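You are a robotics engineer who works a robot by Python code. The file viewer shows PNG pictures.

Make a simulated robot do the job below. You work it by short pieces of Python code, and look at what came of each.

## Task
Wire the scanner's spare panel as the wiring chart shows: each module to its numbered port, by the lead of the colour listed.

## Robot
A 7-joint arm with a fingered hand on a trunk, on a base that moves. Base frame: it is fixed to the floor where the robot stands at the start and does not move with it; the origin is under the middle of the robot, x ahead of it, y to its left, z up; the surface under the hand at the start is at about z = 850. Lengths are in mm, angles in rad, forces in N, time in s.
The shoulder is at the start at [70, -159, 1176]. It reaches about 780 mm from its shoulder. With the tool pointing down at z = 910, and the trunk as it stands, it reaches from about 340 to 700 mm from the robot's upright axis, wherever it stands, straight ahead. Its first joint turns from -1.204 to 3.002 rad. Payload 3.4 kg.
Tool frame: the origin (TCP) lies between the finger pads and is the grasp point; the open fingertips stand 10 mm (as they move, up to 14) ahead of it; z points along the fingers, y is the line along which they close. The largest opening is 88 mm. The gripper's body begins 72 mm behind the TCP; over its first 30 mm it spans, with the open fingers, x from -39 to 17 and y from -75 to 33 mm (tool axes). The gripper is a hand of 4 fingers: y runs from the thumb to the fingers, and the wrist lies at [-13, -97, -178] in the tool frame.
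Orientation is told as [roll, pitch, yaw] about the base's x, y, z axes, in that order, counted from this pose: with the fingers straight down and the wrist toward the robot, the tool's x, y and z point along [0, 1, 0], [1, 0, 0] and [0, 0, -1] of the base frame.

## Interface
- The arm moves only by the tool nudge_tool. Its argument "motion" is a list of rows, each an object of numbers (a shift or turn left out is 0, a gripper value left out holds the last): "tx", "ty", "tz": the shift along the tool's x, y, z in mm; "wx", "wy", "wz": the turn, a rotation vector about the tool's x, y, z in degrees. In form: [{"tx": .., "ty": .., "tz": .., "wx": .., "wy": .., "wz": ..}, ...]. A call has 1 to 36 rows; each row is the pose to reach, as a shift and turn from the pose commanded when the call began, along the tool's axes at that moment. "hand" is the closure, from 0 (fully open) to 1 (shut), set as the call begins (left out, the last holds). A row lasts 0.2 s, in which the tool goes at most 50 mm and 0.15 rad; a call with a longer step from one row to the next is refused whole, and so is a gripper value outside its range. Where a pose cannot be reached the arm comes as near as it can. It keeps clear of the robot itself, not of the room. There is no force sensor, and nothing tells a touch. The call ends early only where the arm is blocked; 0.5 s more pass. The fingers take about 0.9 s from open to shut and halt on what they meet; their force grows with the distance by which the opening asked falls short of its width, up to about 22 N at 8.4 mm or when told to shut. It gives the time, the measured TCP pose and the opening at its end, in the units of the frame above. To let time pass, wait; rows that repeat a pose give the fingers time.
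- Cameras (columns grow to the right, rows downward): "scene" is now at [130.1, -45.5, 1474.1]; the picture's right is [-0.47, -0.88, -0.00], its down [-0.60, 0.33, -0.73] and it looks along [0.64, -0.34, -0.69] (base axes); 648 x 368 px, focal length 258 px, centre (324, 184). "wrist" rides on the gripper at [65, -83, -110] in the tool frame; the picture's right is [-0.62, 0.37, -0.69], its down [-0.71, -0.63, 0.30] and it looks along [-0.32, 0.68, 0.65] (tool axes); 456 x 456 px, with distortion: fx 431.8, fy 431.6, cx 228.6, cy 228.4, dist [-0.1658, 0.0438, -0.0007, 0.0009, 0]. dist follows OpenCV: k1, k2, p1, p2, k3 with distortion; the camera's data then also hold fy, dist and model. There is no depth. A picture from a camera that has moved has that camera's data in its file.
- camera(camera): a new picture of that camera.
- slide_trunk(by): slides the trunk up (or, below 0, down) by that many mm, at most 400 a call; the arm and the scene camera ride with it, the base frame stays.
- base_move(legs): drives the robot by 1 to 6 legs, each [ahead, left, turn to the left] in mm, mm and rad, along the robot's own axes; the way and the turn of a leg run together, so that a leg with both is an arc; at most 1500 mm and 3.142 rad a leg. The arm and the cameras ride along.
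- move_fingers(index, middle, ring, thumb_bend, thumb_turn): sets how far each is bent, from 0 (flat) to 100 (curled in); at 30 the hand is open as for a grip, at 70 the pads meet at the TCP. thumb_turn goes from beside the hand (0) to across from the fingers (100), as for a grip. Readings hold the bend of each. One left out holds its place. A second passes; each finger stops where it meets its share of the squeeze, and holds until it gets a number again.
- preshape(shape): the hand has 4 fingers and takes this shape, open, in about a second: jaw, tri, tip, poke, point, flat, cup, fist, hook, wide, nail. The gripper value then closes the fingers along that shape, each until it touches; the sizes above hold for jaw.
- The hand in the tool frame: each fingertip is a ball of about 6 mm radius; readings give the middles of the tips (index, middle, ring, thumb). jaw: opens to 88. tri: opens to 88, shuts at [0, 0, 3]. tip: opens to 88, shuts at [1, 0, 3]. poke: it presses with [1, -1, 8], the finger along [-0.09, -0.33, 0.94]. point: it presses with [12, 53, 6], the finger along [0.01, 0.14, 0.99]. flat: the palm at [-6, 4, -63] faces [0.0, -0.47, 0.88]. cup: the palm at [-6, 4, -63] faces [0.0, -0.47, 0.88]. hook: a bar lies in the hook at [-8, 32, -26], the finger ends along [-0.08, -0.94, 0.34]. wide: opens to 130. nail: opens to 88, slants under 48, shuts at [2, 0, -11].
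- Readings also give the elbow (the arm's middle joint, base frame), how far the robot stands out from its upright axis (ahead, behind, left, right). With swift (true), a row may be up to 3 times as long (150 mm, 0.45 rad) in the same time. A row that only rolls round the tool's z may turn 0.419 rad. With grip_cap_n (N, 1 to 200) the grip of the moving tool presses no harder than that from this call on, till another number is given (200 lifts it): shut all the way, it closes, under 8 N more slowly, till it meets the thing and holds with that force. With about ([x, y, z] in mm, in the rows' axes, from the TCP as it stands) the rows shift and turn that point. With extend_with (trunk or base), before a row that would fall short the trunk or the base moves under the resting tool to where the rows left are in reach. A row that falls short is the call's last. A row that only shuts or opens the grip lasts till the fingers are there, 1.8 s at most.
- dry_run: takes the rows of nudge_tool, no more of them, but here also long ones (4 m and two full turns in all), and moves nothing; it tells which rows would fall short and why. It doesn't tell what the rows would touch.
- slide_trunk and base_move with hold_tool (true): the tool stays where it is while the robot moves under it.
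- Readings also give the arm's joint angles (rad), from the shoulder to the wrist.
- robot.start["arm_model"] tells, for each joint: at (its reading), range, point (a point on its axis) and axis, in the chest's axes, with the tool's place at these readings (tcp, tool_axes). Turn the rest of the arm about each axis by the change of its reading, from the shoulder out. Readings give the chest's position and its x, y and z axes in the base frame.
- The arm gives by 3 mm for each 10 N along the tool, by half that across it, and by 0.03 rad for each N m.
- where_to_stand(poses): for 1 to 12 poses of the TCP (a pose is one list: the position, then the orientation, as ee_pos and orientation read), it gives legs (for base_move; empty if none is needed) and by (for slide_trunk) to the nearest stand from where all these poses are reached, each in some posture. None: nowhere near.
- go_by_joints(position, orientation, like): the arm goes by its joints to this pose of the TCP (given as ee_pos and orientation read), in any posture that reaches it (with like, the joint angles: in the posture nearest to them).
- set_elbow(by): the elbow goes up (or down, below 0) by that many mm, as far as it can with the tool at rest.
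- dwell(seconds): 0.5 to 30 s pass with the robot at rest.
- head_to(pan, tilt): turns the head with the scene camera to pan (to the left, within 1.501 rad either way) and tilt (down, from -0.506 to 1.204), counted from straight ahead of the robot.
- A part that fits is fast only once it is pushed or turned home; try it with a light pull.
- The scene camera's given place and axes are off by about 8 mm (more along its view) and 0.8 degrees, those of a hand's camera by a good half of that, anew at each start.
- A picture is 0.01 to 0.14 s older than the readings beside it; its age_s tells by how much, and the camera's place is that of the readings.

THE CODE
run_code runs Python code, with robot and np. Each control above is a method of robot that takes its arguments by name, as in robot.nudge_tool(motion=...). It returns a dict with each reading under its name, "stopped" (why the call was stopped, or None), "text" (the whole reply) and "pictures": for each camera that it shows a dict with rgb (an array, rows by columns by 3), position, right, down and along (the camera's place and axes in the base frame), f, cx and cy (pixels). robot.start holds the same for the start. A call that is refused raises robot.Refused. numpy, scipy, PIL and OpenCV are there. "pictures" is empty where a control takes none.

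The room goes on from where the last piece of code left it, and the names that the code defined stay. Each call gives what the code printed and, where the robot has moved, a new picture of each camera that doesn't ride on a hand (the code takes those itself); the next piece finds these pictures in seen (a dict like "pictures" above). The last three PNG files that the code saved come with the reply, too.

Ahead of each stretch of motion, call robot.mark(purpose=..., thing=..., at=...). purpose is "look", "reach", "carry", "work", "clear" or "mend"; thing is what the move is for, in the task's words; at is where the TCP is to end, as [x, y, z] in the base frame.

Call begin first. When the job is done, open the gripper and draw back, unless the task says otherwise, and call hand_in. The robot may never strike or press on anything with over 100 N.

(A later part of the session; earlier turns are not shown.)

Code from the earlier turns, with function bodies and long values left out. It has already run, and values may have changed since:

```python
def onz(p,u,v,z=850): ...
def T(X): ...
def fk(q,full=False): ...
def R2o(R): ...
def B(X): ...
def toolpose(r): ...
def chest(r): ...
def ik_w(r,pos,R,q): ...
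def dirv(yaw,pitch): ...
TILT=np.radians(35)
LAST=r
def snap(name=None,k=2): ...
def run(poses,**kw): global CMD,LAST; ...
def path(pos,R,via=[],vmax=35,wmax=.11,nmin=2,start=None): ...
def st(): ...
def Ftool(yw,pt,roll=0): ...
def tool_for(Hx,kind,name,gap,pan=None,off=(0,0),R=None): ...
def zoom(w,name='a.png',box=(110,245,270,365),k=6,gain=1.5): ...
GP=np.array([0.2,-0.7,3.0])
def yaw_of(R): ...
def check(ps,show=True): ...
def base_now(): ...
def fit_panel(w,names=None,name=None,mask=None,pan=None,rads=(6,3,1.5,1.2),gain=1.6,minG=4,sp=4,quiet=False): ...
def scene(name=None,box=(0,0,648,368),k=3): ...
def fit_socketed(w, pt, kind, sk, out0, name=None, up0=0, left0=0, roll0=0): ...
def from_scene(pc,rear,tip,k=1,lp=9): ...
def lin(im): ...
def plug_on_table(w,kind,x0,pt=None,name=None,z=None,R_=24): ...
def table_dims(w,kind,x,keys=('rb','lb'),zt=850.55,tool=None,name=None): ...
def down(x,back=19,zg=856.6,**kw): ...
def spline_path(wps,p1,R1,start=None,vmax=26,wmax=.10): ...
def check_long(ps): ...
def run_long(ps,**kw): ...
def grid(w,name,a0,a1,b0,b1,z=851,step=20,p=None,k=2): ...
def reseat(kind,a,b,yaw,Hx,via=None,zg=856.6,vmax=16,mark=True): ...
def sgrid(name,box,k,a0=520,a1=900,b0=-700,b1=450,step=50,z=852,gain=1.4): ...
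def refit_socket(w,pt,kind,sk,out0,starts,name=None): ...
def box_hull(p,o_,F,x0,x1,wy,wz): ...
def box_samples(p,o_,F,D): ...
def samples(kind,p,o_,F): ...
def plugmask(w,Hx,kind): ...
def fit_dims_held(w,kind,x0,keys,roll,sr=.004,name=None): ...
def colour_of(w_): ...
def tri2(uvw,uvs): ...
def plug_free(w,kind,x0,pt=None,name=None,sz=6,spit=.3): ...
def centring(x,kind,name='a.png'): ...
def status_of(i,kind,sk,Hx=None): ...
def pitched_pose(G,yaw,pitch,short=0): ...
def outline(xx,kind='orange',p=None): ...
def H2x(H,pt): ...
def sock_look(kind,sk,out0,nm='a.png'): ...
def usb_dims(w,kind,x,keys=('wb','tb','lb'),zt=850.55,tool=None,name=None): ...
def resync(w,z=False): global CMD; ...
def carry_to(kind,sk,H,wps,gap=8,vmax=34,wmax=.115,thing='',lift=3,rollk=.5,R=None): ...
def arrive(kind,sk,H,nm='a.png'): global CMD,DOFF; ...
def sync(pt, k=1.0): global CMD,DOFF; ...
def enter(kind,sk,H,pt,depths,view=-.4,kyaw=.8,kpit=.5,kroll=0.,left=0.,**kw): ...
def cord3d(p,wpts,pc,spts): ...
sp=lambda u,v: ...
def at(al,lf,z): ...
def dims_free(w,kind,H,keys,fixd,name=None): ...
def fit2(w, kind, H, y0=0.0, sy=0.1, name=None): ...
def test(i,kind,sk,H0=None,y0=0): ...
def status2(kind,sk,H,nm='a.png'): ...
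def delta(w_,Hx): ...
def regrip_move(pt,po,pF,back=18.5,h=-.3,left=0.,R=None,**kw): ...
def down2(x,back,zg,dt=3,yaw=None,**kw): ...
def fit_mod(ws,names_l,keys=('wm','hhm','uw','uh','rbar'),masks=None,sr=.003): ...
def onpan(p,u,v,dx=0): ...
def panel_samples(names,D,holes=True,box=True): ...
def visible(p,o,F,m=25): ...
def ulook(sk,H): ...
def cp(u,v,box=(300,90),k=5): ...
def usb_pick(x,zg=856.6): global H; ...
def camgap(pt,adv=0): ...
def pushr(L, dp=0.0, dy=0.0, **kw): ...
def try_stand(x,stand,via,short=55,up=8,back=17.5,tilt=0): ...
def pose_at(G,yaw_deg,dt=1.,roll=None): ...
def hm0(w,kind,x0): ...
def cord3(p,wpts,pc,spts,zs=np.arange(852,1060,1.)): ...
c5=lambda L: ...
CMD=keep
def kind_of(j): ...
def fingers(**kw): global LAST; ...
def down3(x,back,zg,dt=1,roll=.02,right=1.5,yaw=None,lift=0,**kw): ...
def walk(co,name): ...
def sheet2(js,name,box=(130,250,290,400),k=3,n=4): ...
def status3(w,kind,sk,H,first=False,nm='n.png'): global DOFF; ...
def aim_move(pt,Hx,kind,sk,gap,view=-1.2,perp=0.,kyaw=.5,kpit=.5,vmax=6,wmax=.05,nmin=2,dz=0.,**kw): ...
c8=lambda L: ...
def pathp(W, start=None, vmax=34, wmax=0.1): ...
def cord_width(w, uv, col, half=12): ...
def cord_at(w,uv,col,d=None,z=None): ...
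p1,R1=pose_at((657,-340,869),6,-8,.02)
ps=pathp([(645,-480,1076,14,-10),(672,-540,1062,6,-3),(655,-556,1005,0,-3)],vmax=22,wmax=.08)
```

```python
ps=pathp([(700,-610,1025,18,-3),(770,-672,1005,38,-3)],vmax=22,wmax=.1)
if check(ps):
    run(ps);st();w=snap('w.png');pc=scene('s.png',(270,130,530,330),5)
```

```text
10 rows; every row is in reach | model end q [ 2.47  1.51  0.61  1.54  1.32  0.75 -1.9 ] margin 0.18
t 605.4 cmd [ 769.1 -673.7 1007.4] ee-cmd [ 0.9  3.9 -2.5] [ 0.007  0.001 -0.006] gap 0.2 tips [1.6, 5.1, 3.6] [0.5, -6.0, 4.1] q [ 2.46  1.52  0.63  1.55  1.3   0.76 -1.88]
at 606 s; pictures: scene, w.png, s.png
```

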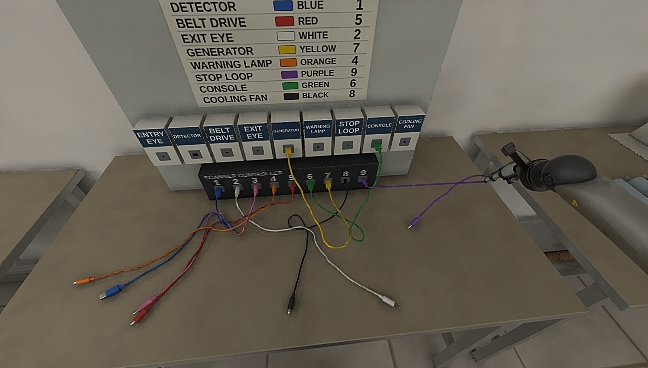

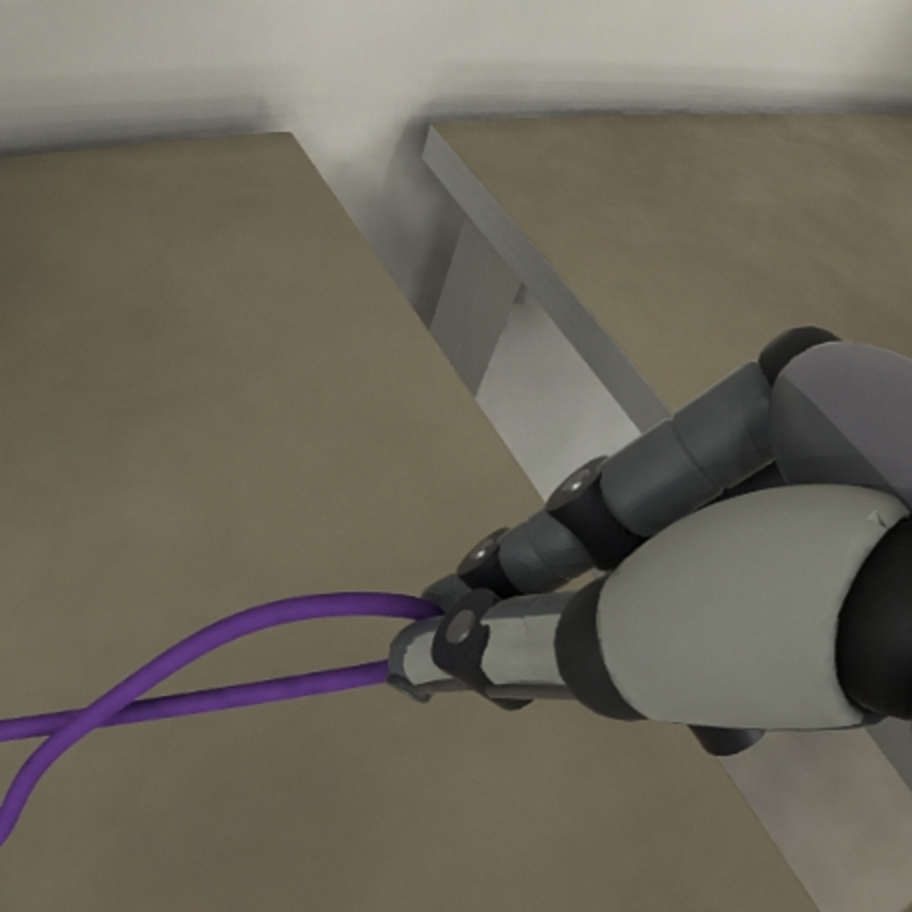

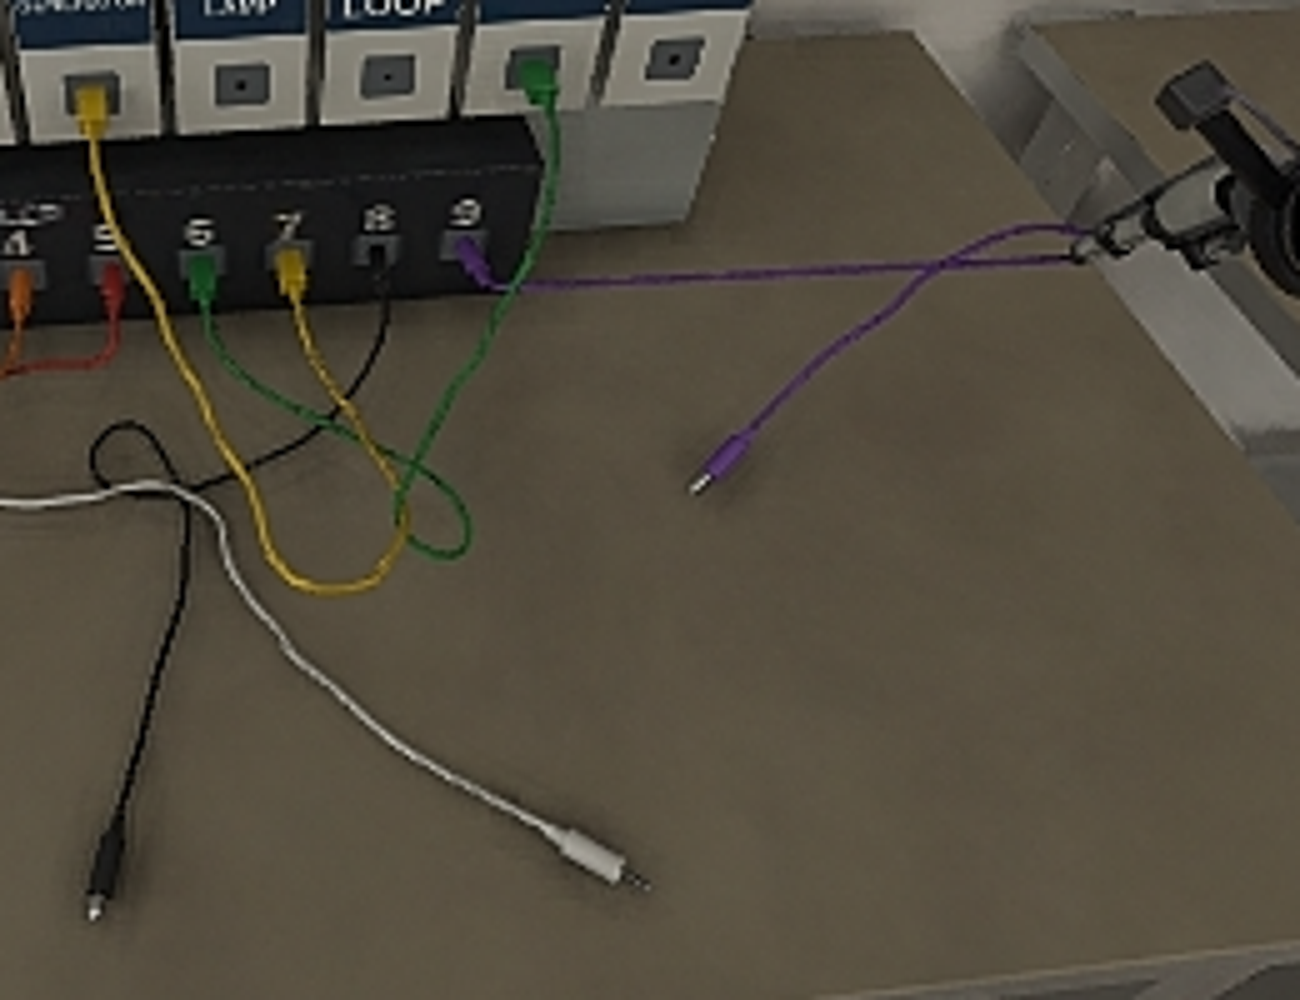

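```python
ps=pathp([(720,-620,975,34,-3),(650,-550,915,30,-5),(608,-505,870,28,-8)],vmax=28,wmax=.1)
if check(ps):
    run(ps);st();pc=scene('s.png',(270,130,530,330),5);w=snap('w.png')
```

```text
12 rows; every row is in reach | model end q [ 2.32  2.09  0.41  2.44  0.28  1.23 -1.2 ] margin 0.07
t 609.2 cmd [ 607.  -506.4  872.6] ee-cmd [1.2 2.9 0.7] [ 0.007  0.004 -0.01 ] gap 0.2 tips [1.6, 5.1, 3.6] [0.5, -6.0, 4.1] q [ 2.32  2.03  0.38  2.44  0.28  1.25 -1.12]
at 609 s; pictures: scene, s.png, w.png
```

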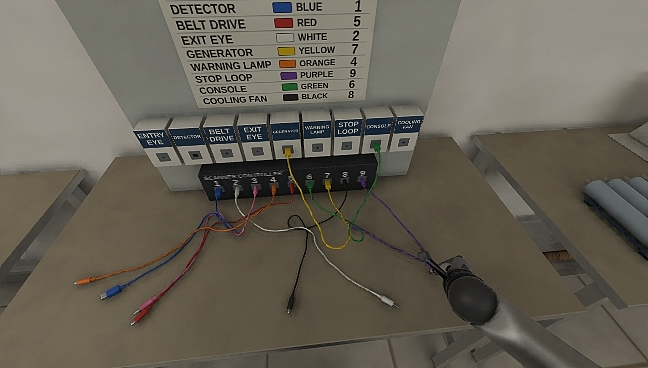

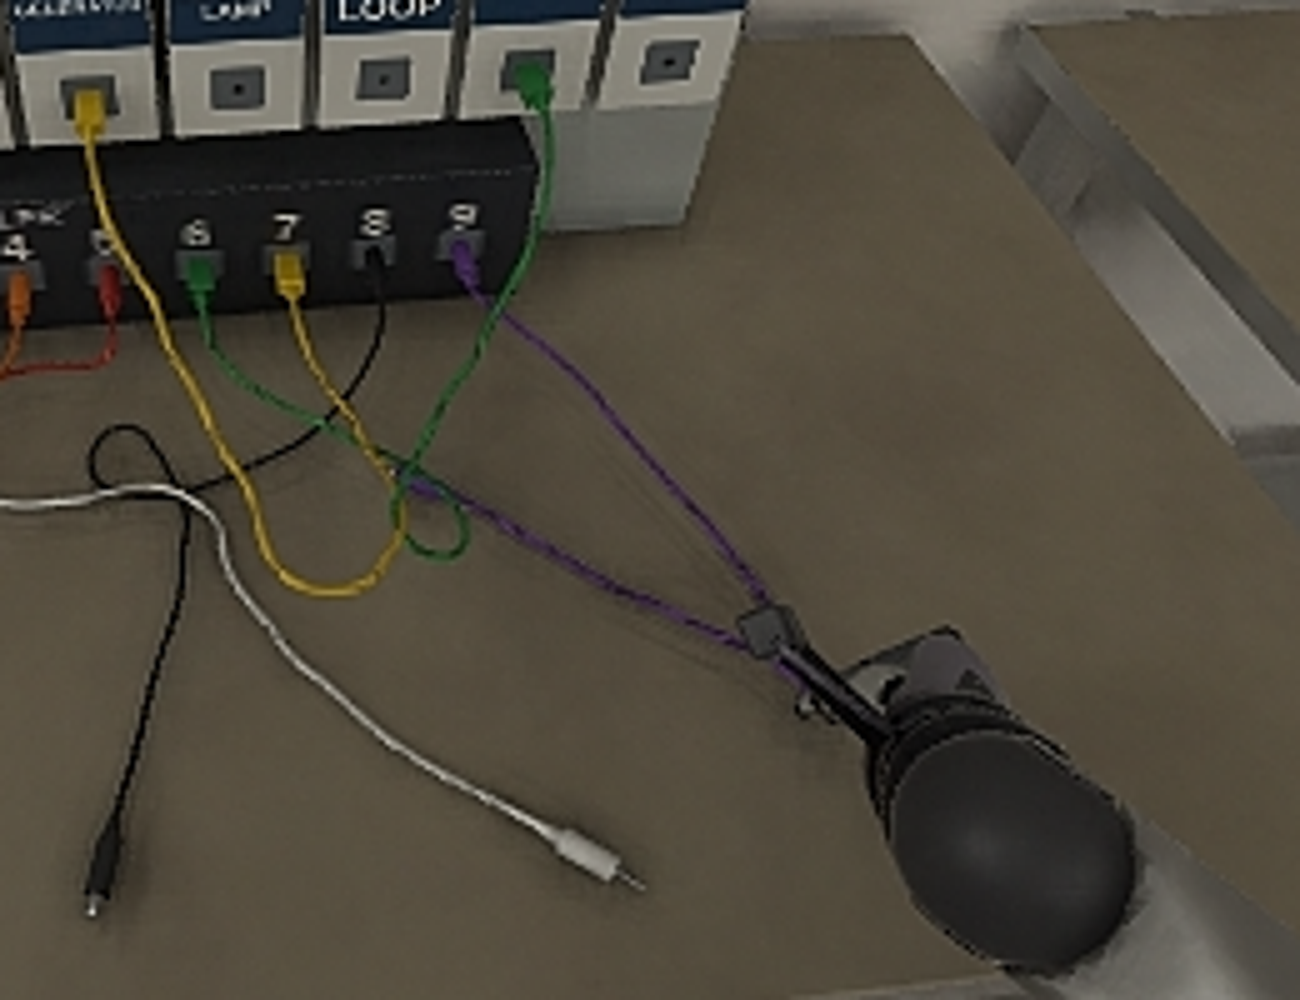

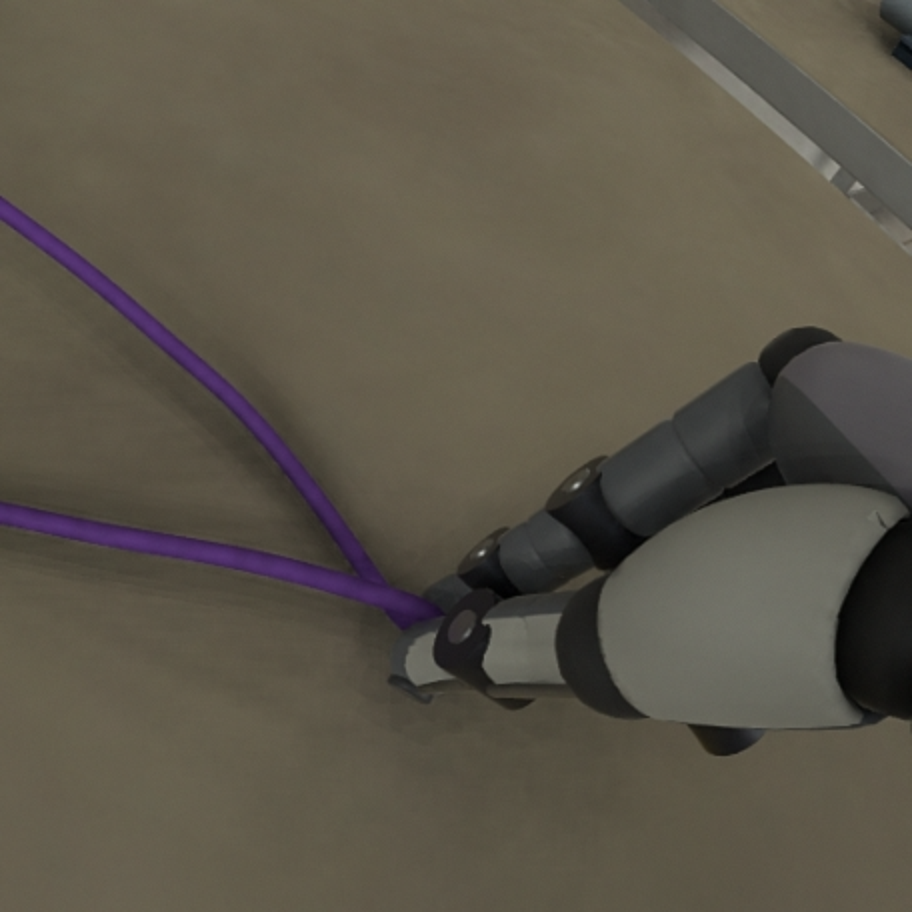

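```python
ps=pathp([(680,-600,874,48,-8),(772,-664,872,72,-8)],vmax=26,wmax=.11)
if check(ps):
    run(ps);st();pc=scene('s.png',(270,130,530,330),5)
```

```text
11 rows; would fall short: row 10, 11 (row 10: joint 3, 7 at its end (1 is at the shoulder); short by 7.0 mm and 0.035 rad; another posture of the arm reaches the last pose; with extend_with the robot looks for a place from which the rows are in reach) | model end q [ 0.61  1.17  2.54  1.01  1.77  0.84 -2.97] margin 0.03
at 609 s; pictures: scene
```

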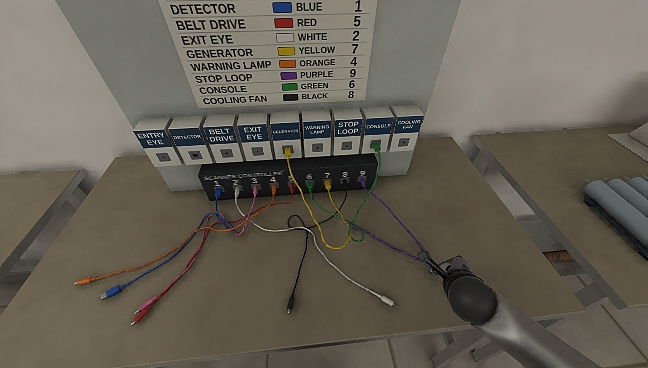

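```python
ps=pathp([(668,-590,874,42,-8),(742,-657,872,56,-8)],vmax=26,wmax=.11)
if check(ps):
    run(ps);st();pc=scene('s.png',(270,130,530,330),5)
```

```text
10 rows; every row is in reach | model end q [ 2.09  1.43  0.54  1.42  1.84  0.31 -2.56] margin 0.11
t 612.4 cmd [ 741.8 -658.7  874.6] ee-cmd [-2.4  1.6 -0.1] [ 0.007  0.002 -0.014] gap 0.2 tips [1.6, 5.1, 3.6] [0.5, -6.0, 4.1] q [ 2.11  1.46  0.55  1.45  1.74  0.34 -2.46]
at 612 s; pictures: scene, s.png
```

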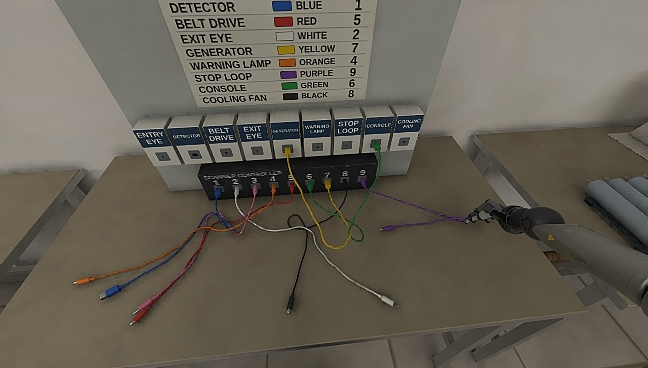

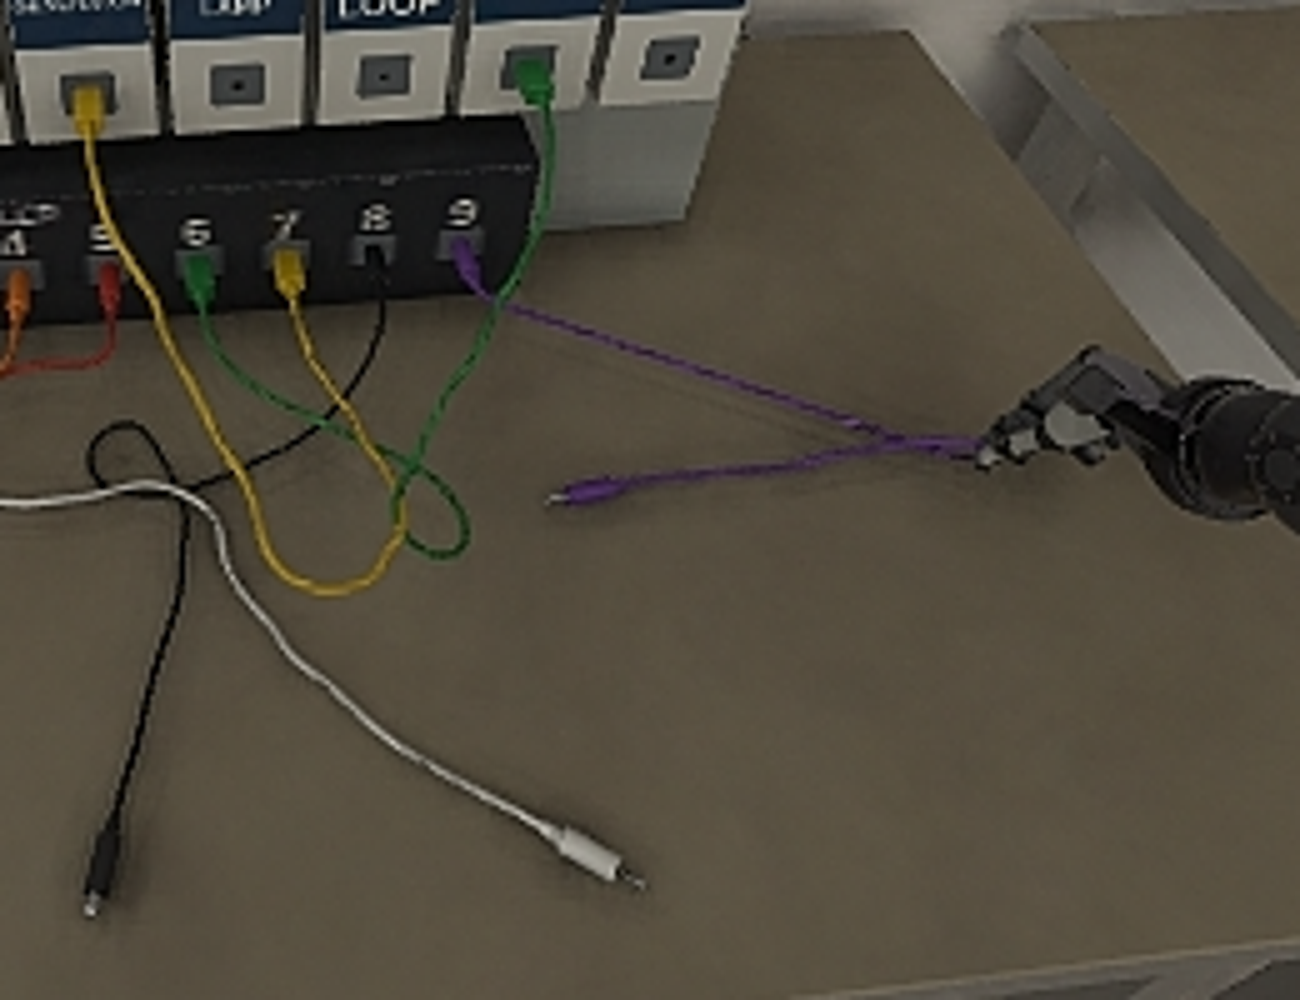

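```python
ps=[CMD]*2+pathp([(738,-655,895,56,-8),(725,-620,945,60,-5)],vmax=24)
robot.mark(purpose='clear',thing='purple cord',at=ps[-1][0].tolist())
if check(ps):
    run(ps,hand=0.72,grip_cap_n=200);st();pc=scene('s.png',(270,130,530,330),5);w=snap('w.png')
```

```text
8 rows; every row is in reach | model end q [ 2.33  1.69  0.7   1.66  1.55  0.68 -2.46] margin 0.46
t 615.1 cmd [ 724.8 -621.8  947.5] ee-cmd [-3.1  0.6 -1.2] [ 0.006  0.004 -0.013] gap 27.0 tips [-0.3, 19.5, 2.9] [-0.1, -19.0, 1.1] q [ 2.32  1.7   0.72  1.69  1.51  0.69 -2.41]
at 615 s; pictures: scene, s.png, w.png
```

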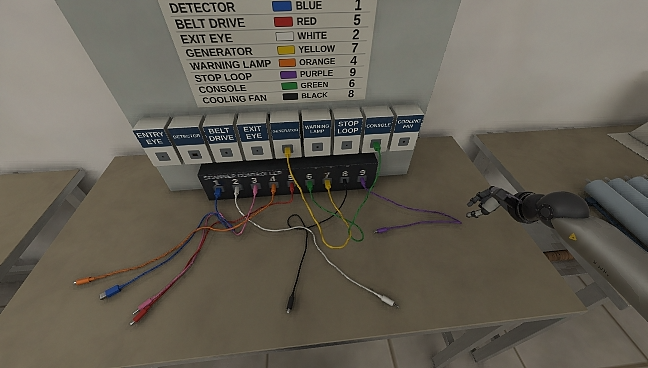

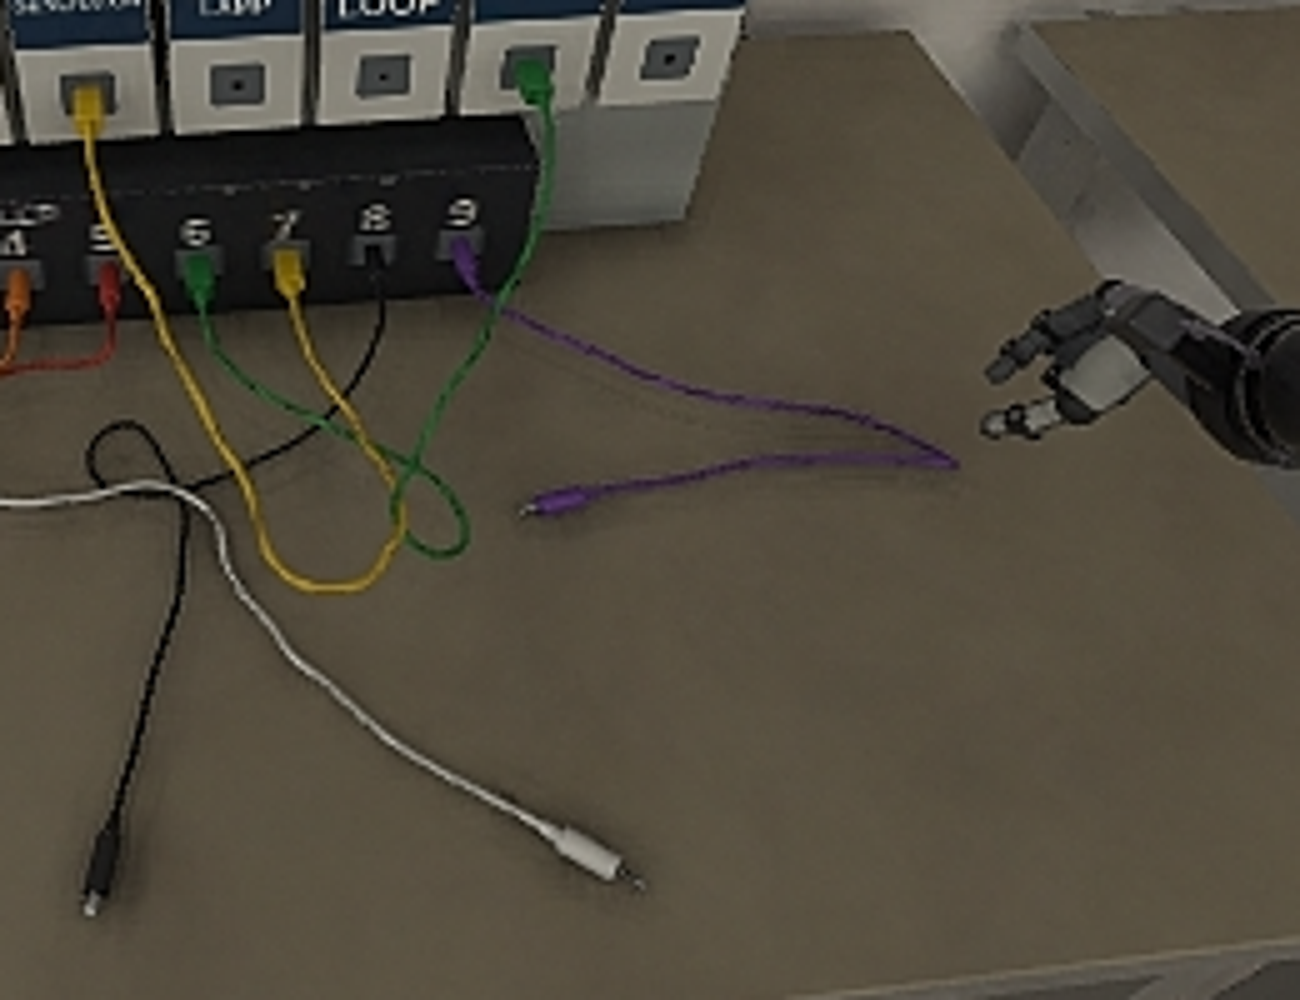

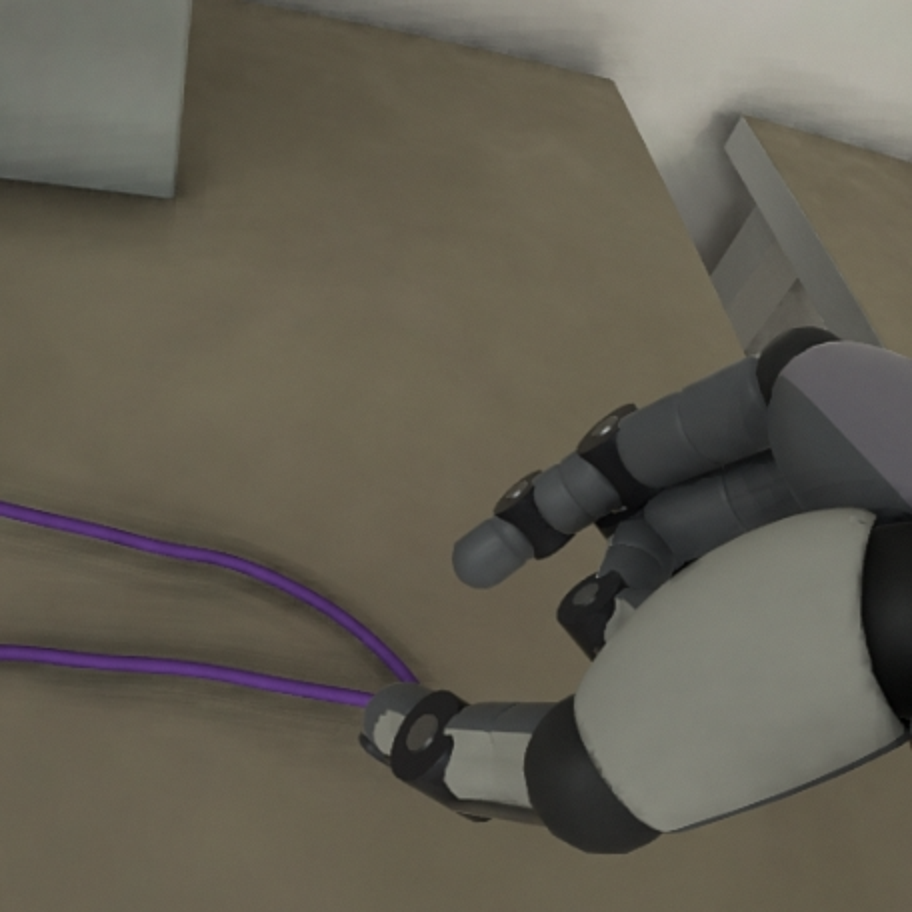

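```python
c5b=lambda u,v:cp(u,v,(270,130),5)
xp=from_scene(pc,c5b(588,496),c5b(521,512),lp=14)
WC=np.array([T(onz(pc,*c5b(*uv),852.5)) for uv in [(225,560),(255,610),(290,652),(330,690),(390,742),(440,772),(500,805),(555,838)]]);print(WC.round())
G=xp[:3]-dirv(xp[3],0)*18.5;yw=np.degrees(xp[3]);back=dirv(xp[3],0)
ps=pathp([(G[0]-back[0]*75,G[1]-back[1]*75,935,yw-12,0),(G[0]-back[0]*32,G[1]-back[1]*32,908,yw,1)],vmax=36,wmax=.12)
ps2=pathp([(G[0],G[1],856,yw,1),(680,-410,868,105,1),(620,-370,868,100,1),(603,-316,860,92,1),(610,-315,900,60,1),(660,-325,1000,20,1),(780,-328,1040,3,1),(885,-328,1036,0,0)],start=ps[-1],vmax=48,wmax=.14)
check(ps);check_long(ps+ps2)
```

```text
scene: front [ 739.7 -400.6  856.5] yaw 99 len 41
[[ 725. -221.  852.]
 [ 693. -234.  852.]
 [ 667. -249.  852.]
 [ 645. -267.  852.]
 [ 615. -292.  852.]
 [ 598. -313.  852.]
 [ 580. -338.  852.]
 [ 562. -360.  852.]]
8 rows; would fall short: row 7, 8 (row 7: joint 3, 7 at its end (1 is at the shoulder); short by 10.0 mm and 0.052 rad; another posture of the arm reaches the last pose; with extend_with the robot looks for a place from which the rows are in reach) | model end q [ 0.54  1.17  2.54  1.54  1.84  0.91 -2.97] margin 0.03
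30 rows; would fall short: row 7, 8, 9, 10, 11, 12, 18, 19, 20, 21, 22, 23, 24, 25, 26 (row 7: joint 3, 7 at its end (1 is at the shoulder); short by 10.0 mm and 0.052 rad; another posture of the arm reaches the last pose; with extend_with the robot looks for a place from which the rows are in reach)
fingertips at the last pose, as now bent (base frame): [[680.0, -667.0, 1035.0], [661.0, -635.0, 1066.0], [648.0, -627.0, 1063.0], [694.0, -632.0, 1036.0]]
at 615 s; pictures: scene
```

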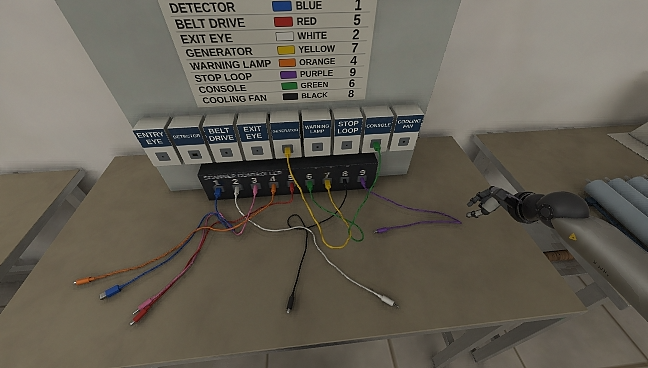

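```python
c_,C_=chest(LAST);qn=np.array(LAST['joint angles'])
def sim_joint(qa,qb):
    out=[]
    for u in np.linspace(0,1,11):
        pos,Rt=fk(qa+(qb-qa)*u);P_=c_+C_@pos;R_=C_@Rt
        out.append([T(P_+R_@v) for v in ([0,20,9],[0,-20,9],[65,-83,-110],[-39,55,-50])])
    out=np.array(out);print(' tip path',out[::2,0].round().tolist());print(' min z',out[:,:,2].min(0).round(),'max a',out[:,:,0].max(0).round())
for Gt,yw_ in [((748,-490,945),99),((748,-470,925),99)]:
    p1,R1=pose_at(Gt,yw_,1,.02)
    for q0 in ([2.0,1.3,.9,1.5,-1.7,-.6,.2],[1.6,1.1,1.4,1.5,-.6,-.6,-.6],[2.3,1.6,.7,1.6,-1.6,-.5,.2]):
        q,e_=ik_w(LAST,p1,R1,np.array(q0));print(Gt,q.round(2),np.round(e_,3));sim_joint(qn,q)
```

```text
(748, -490, 945) [ 1.81  1.33  1.05  1.46 -0.67 -0.76 -0.28] 0.0
 tip path [[742.0, -625.0, 940.0], [795.0, -667.0, 992.0], [832.0, -643.0, 1044.0], [841.0, -574.0, 1055.0], [817.0, -508.0, 1013.0], [768.0, -483.0, 940.0]]
 min z [ 940.  940. 1076.  964.] max a [841. 811. 690. 842.]
(748, -490, 945) [ 1.7   1.34  1.19  1.47 -0.73 -0.78 -0.25] 0.0
 tip path [[742.0, -625.0, 940.0], [796.0, -669.0, 995.0], [833.0, -644.0, 1050.0], [841.0, -573.0, 1061.0], [816.0, -506.0, 1016.0], [768.0, -483.0, 940.0]]
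 min z [ 940.  940. 1076.  964.] max a [841. 811. 689. 842.]
(748, -490, 945) [ 2.05  1.28  0.73  1.46 -0.51 -0.72 -0.37] 0.0
 tip path [[742.0, -625.0, 940.0], [794.0, -661.0, 983.0], [832.0, -638.0, 1028.0], [842.0, -574.0, 1040.0], [819.0, -510.0, 1004.0], [768.0, -483.0, 940.0]]
 min z [ 940.  940. 1076.  964.] max a [842. 811. 693. 844.]
(748, -470, 925) [ 1.75  1.31  1.05  1.51 -0.68 -0.67 -0.27] 0.0
 tip path [[742.0, -625.0, 940.0], [793.0, -663.0, 985.0], [831.0, -637.0, 1030.0], [841.0, -566.0, 1036.0], [817.0, -495.0, 993.0], [768.0, -463.0, 920.0]]
 min z [ 920.  920. 1056.  944.] max a [841. 810. 692. 843.]
(748, -470, 925) [ 1.66  1.32  1.17  1.51 -0.73 -0.69 -0.24] 0.0
 tip path [[742.0, -625.0, 940.0], [794.0, -665.0, 988.0], [831.0, -637.0, 1035.0], [841.0, -565.0, 1041.0], [817.0, -494.0, 996.0], [768.0, -463.0, 920.0]]
 min z [ 920.  920. 1056.  944.] max a [841. 810. 691. 843.]
(748, -470, 925) [ 1.98  1.26  0.75  1.51 -0.5  -0.63 -0.38] 0.0
 tip path [[742.0, -625.0, 940.0], [792.0, -657.0, 976.0], [830.0, -632.0, 1015.0], [842.0, -566.0, 1021.0], [819.0, -498.0, 985.0], [768.0, -463.0, 920.0]]
 min z [ 920.  920. 1056.  944.] max a [842. 809. 694. 844.]
at 615 s; pictures: none, as the robot has not moved
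```

```python
p1,R1=pose_at((746,-462,918),99,1,.02)
q,e_=ik_w(LAST,p1,R1,np.array([1.98,1.26,.75,1.51,-.5,-.63,-.38]));sim_joint(qn,q)
robot.mark(purpose='mend',thing='purple lead, free plug',at=B(G).tolist())
LAST=robot.go_by_joints(position=p1.tolist(),orientation=R2o(R1).tolist(),like=q.tolist());print(LAST['stopped'])
CMD=(p1,R1);st()
w=snap('w.png');x,med=plug_on_table(w,'purple',xp,name='a.png')
```

```text
tip path [[742.0, -625.0, 940.0], [791.0, -655.0, 974.0], [828.0, -629.0, 1009.0], [840.0, -562.0, 1015.0], [818.0, -492.0, 978.0], [766.0, -455.0, 913.0]]
 min z [ 913.  913. 1049.  937.] max a [840. 807. 694. 843.]
None
t 618.0 cmd [ 747.  -463.8  920.3] ee-cmd [0.1 0.4 0.4] [0.001 0.001 0.001] gap 27.0 tips [-0.3, 19.5, 2.9] [-0.1, -19.0, 1.1] q [ 1.98  1.24  0.72  1.53 -0.48 -0.58 -0.4 ]
plug [ 739.5 -398.   855. ] yaw,pitch [99.6 -0.1] n 71 med 0.26
at 618 s; pictures: scene, w.png, a.png
```

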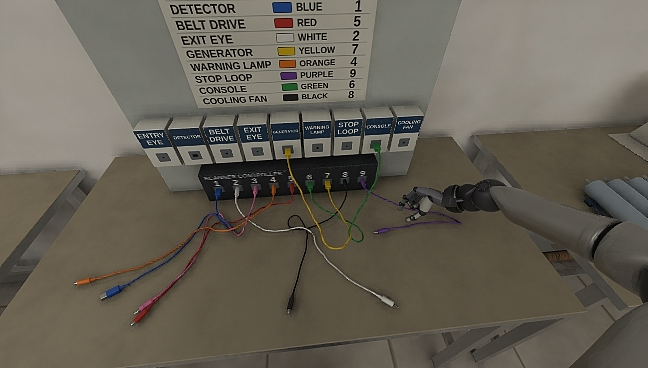

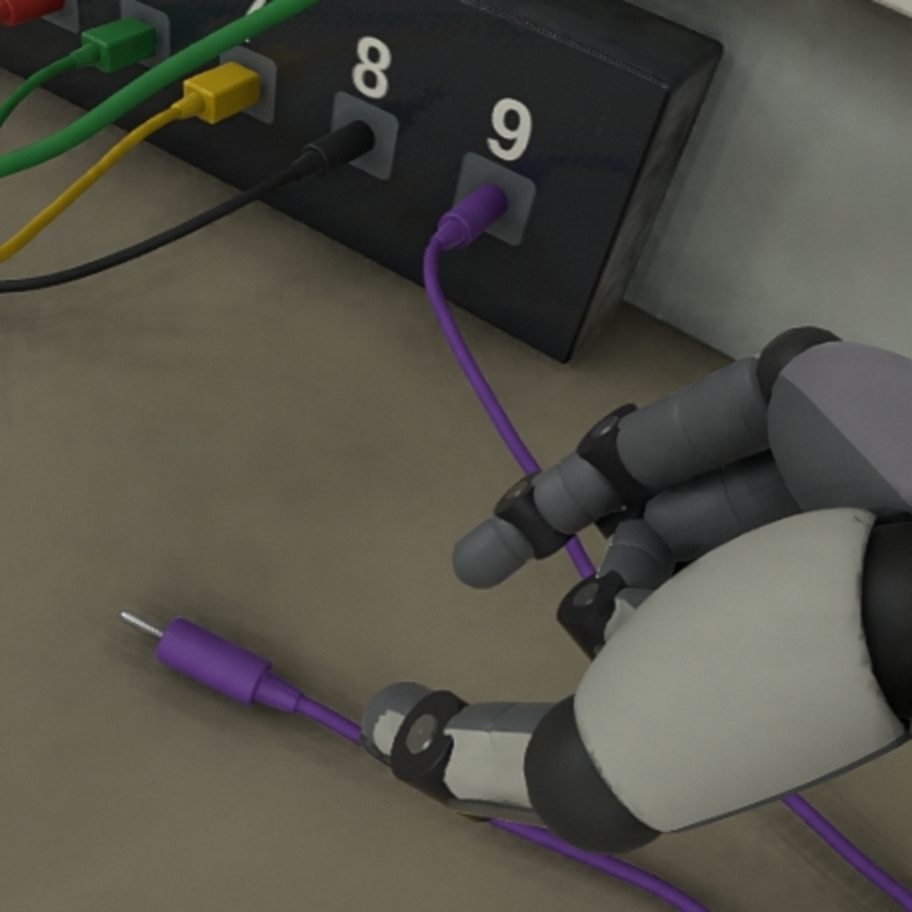

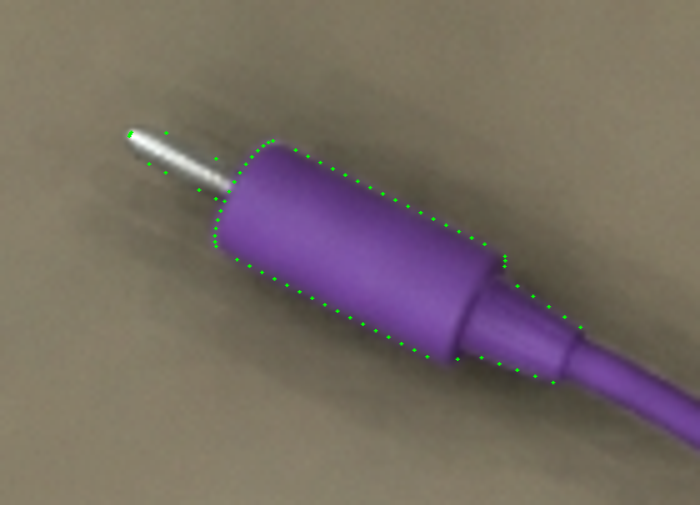

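```python
pt=fit_panel(w,['p7','p8','p9'],rads=(5,3,1.5,1.2),name='b.png')
xs,_=fit_socketed(w,pt,'purple','p9',0,'n.png',left0=.1)
G=x[:3]-dirv(x[3],0)*18.5;yw=np.degrees(x[3])
ps2=pathp([(G[0],G[1],856,yw,1),(680,-410,868,105,1),(620,-370,868,100,1),(603,-316,860,92,1),(610,-315,900,60,1),(660,-325,1000,20,1),(780,-328,1040,3,1),(885,-328,1036,0,0)],vmax=48,wmax=.14)
check(ps2)
```

```text
panel p7 p9 tool corr [ 0.12  0.98 -0.65] [ 0.001 -0.001  0.001] sd [0.63 0.27 0.52] n,med (91, 0.07)
socketed out 0.8 axis left,up [ 2.3 -0.6] sd [0.5 0.8] off [-0.13 -0.13] 58 0.12
22 rows; would fall short: row 10, 11, 12, 13, 14, 15, 16, 17, 18 (row 10: joint 4 at its end (1 is at the shoulder); short by 10.0 mm and 0.105 rad; another posture of the arm reaches the last pose; with extend_with the robot looks for a place from which the rows are in reach) | model end q [ 2.16  0.15  0.63  1.31  1.55  1.24 -0.34] margin 0.03
at 618 s; pictures: scene, b.png, n.png
```

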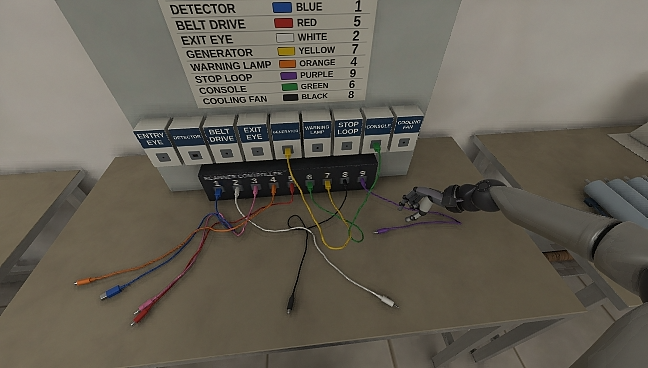

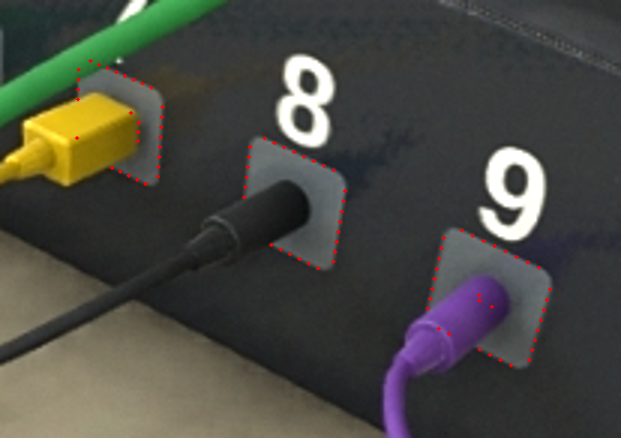

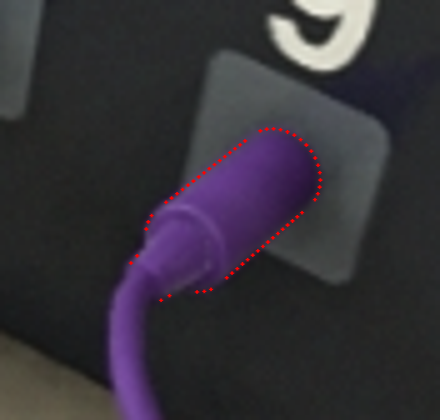

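```python
LAST=robot.base_move(legs=[[-52,0,0]],hold_tool=True);print(LAST['stopped'],base_now().round(1))
st();CMD=toolpose(LAST)
w=snap();x,med=plug_on_table(w,'purple',x,name='a.png')
G=x[:3]-dirv(x[3],0)*18.5;yw=np.degrees(x[3])
ps2=pathp([(G[0],G[1],856,yw,1),(680,-410,868,105,1),(620,-370,868,100,1),(603,-316,860,94,1),(615,-322,900,92,1),(660,-340,985,78,1),(720,-340,1030,48,1),(790,-330,1040,12,1),(885,-328,1036,0,0)],vmax=48,wmax=.14)
check(ps2)
```

```text
None [ 176.5 -201.4]
t 619.9 cmd [ 747.  -463.8  920.3] ee-cmd [0.2 0.1 0.3] [0.    0.003 0.003] gap 27.0 tips [-0.3, 19.5, 2.9] [-0.1, -19.0, 1.1] q [ 1.82  1.05  0.83  1.26 -0.31 -0.66 -0.49]
plug [ 739.4 -397.7  855. ] yaw,pitch [99.9  0.2] n 71 med 0.25
22 rows; every row is in reach | model end q [ 2.09 -0.26 -0.    0.91 -0.8  -0.95  2.45] margin 0.03
at 620 s; pictures: scene, a.png
```

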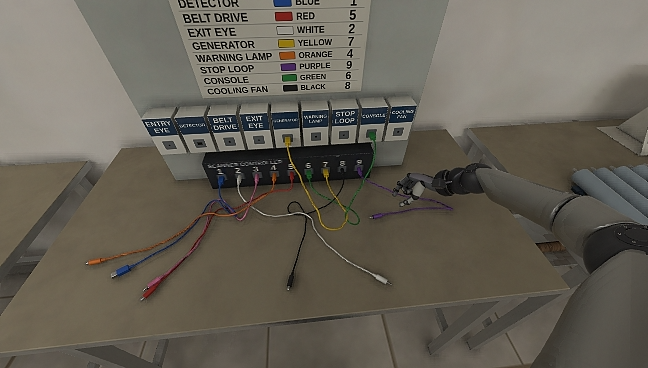

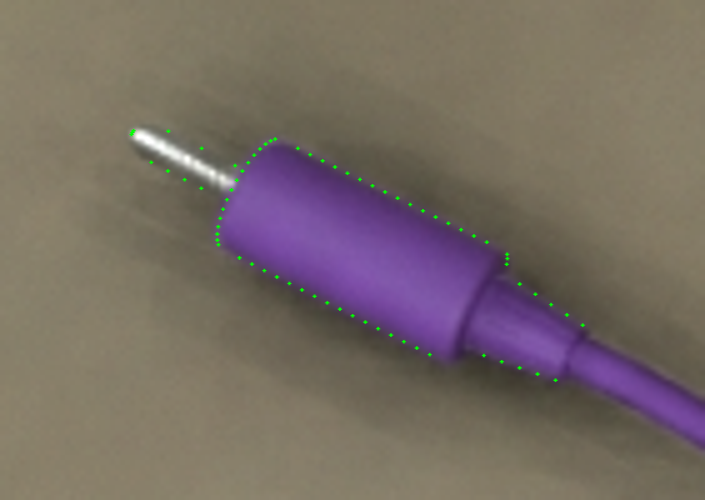

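```python
down3(x,18.0,855.6,dt=-20,roll=.035,right=1.0,hand=0.76)
x2=centring(x,'purple');print(LAST['fingertips'])
```

```text
t 621.8 cmd [ 744.4 -416.1  858.4] ee-cmd [ 0.7 -0.7  1.3] [ 0.006 -0.005 -0.003] gap 20.3 tips [0.6, 15.9, 3.2] [0.3, -18.0, 2.2] q [ 2.    0.77  0.43  1.51 -0.54 -0.18 -0.22]
plug [ 737.5 -398.7  855.8] yaw,pitch [100.4   0.6] n 48 med 0.17
I [-17.6 -19.6  -0.6] T [-18.4  14.6   2. ] hand yaw 100.6
[[0.6, 15.9, 3.2], [-6.9, -3.0, -40.1], [-20.5, -6.2, -46.3], [0.3, -18.0, 2.2]]
at 622 s; pictures: scene, a.png
```

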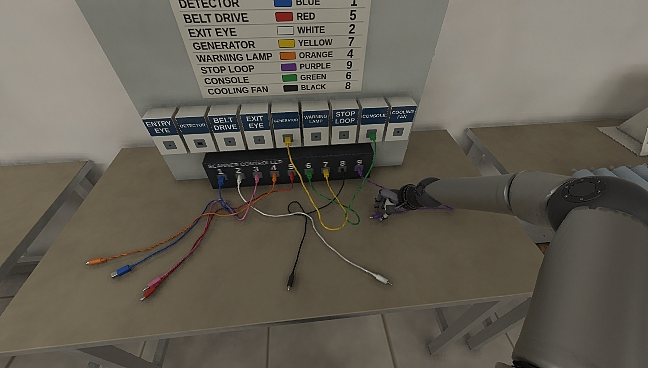

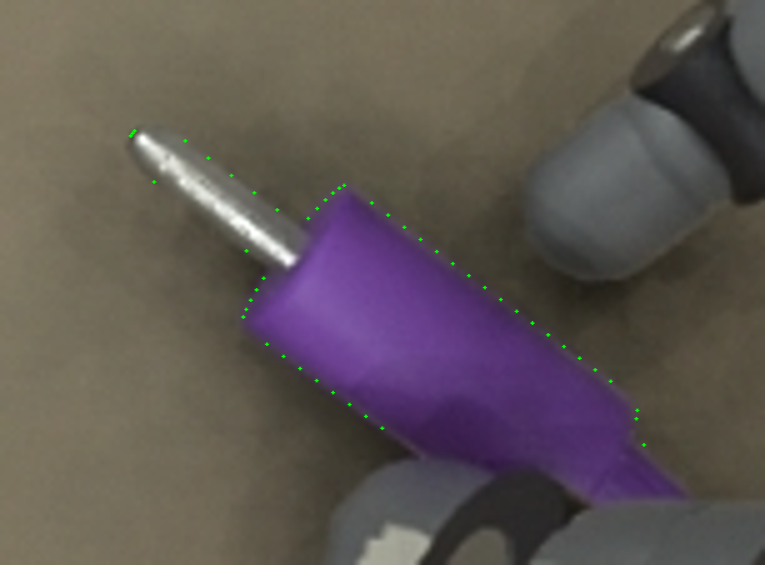

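```python
Gc=T(CMD[0]+CMD[1]@GP);Gc[2]=854.7
run([pose_at(Gc,np.degrees(yaw_of(CMD[1])),-20,.0)]);st()
run([CMD]*2,hand=0.94);st();w=snap();zoom(w,'a.png',k=5)
H=hm0(w,'purple',np.r_[GP+[0,-1,0]+Ftool(0,TILT-.35)@[18,0,-1],0,TILT-.35])
```

```text
t 622.4 cmd [ 744.3 -416.1  857.5] ee-cmd [ 0.2 -0.5  3.2] [-0.003 -0.001 -0.002] gap 21.6 tips [-0.1, 16.6, 2.8] [0.3, -18.0, 2.2] q [ 1.99  0.79  0.44  1.52 -0.56 -0.16 -0.25]
t 623.5 cmd [ 744.3 -416.1  857.5] ee-cmd [-1.1 -1.   2.2] [-0.007  0.002 -0.   ] gap 10.0 tips [2.6, 8.1, 1.9] [1.5, -11.2, 1.7] q [ 1.99  0.79  0.44  1.52 -0.56 -0.16 -0.25]
t 623.5 SUM 1.35 diff 17.17 span 21.3 mid [-17.9  -0.1   1.1] ang [ -9.7 -22. ] I [ 2.6 10.1  4.9] T [  0.1 -11.2   2. ]
at 624 s; pictures: scene, a.png
```

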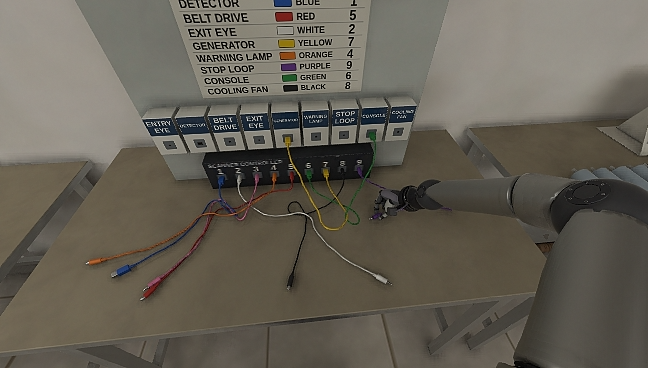

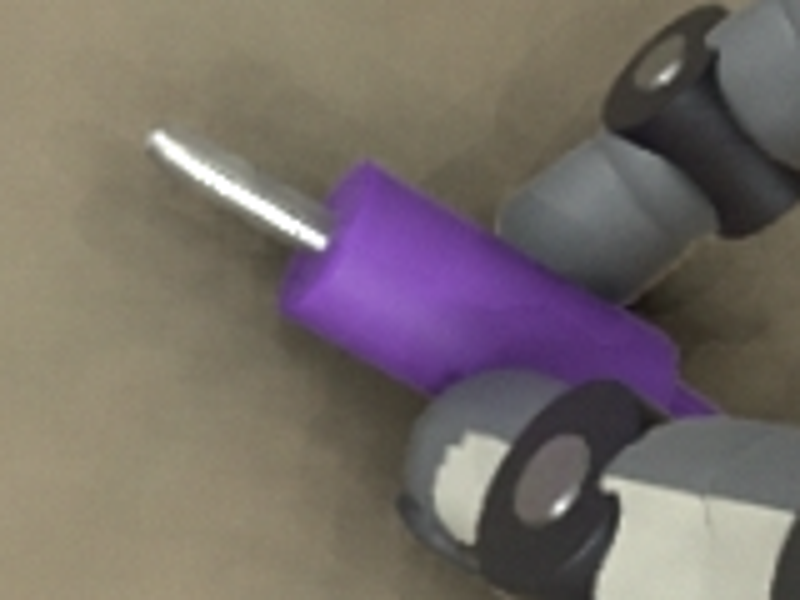

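```python
Gc=T(CMD[0]+CMD[1]@GP)
ps=[(CMD[0]+[0,0,6],CMD[1])];ps+=pathp([(722,-416,870,103,-20,0),(660,-398,871,104,-20,0),(616,-366,870,98,-20,0),(603,-338,870,92,-20,0)],start=ps[-1],vmax=26)
if check(ps):
    robot.mark(purpose='carry',thing='purple lead to STOP LOOP module',at=tool_for(H,'purple','m7',-14)[0].tolist())
    run(ps);st();w=snap('w.png');zoom(w,'a.png',k=5)
```

```text
10 rows; every row is in reach | model end q [ 2.35  0.46  0.02  2.27 -0.27  0.5  -0.09] margin 0.24
t 626.2 cmd [ 603.7 -338.9  872.8] ee-cmd [-0.6  0.8  1.9] [ 0.004 -0.001  0.003] gap 9.8 tips [1.0, 8.1, 2.5] [1.0, -12.8, 3.2] q [ 2.36  0.47  0.03  2.28 -0.25  0.5  -0.12]
at 626 s; pictures: scene, w.png, a.png
```

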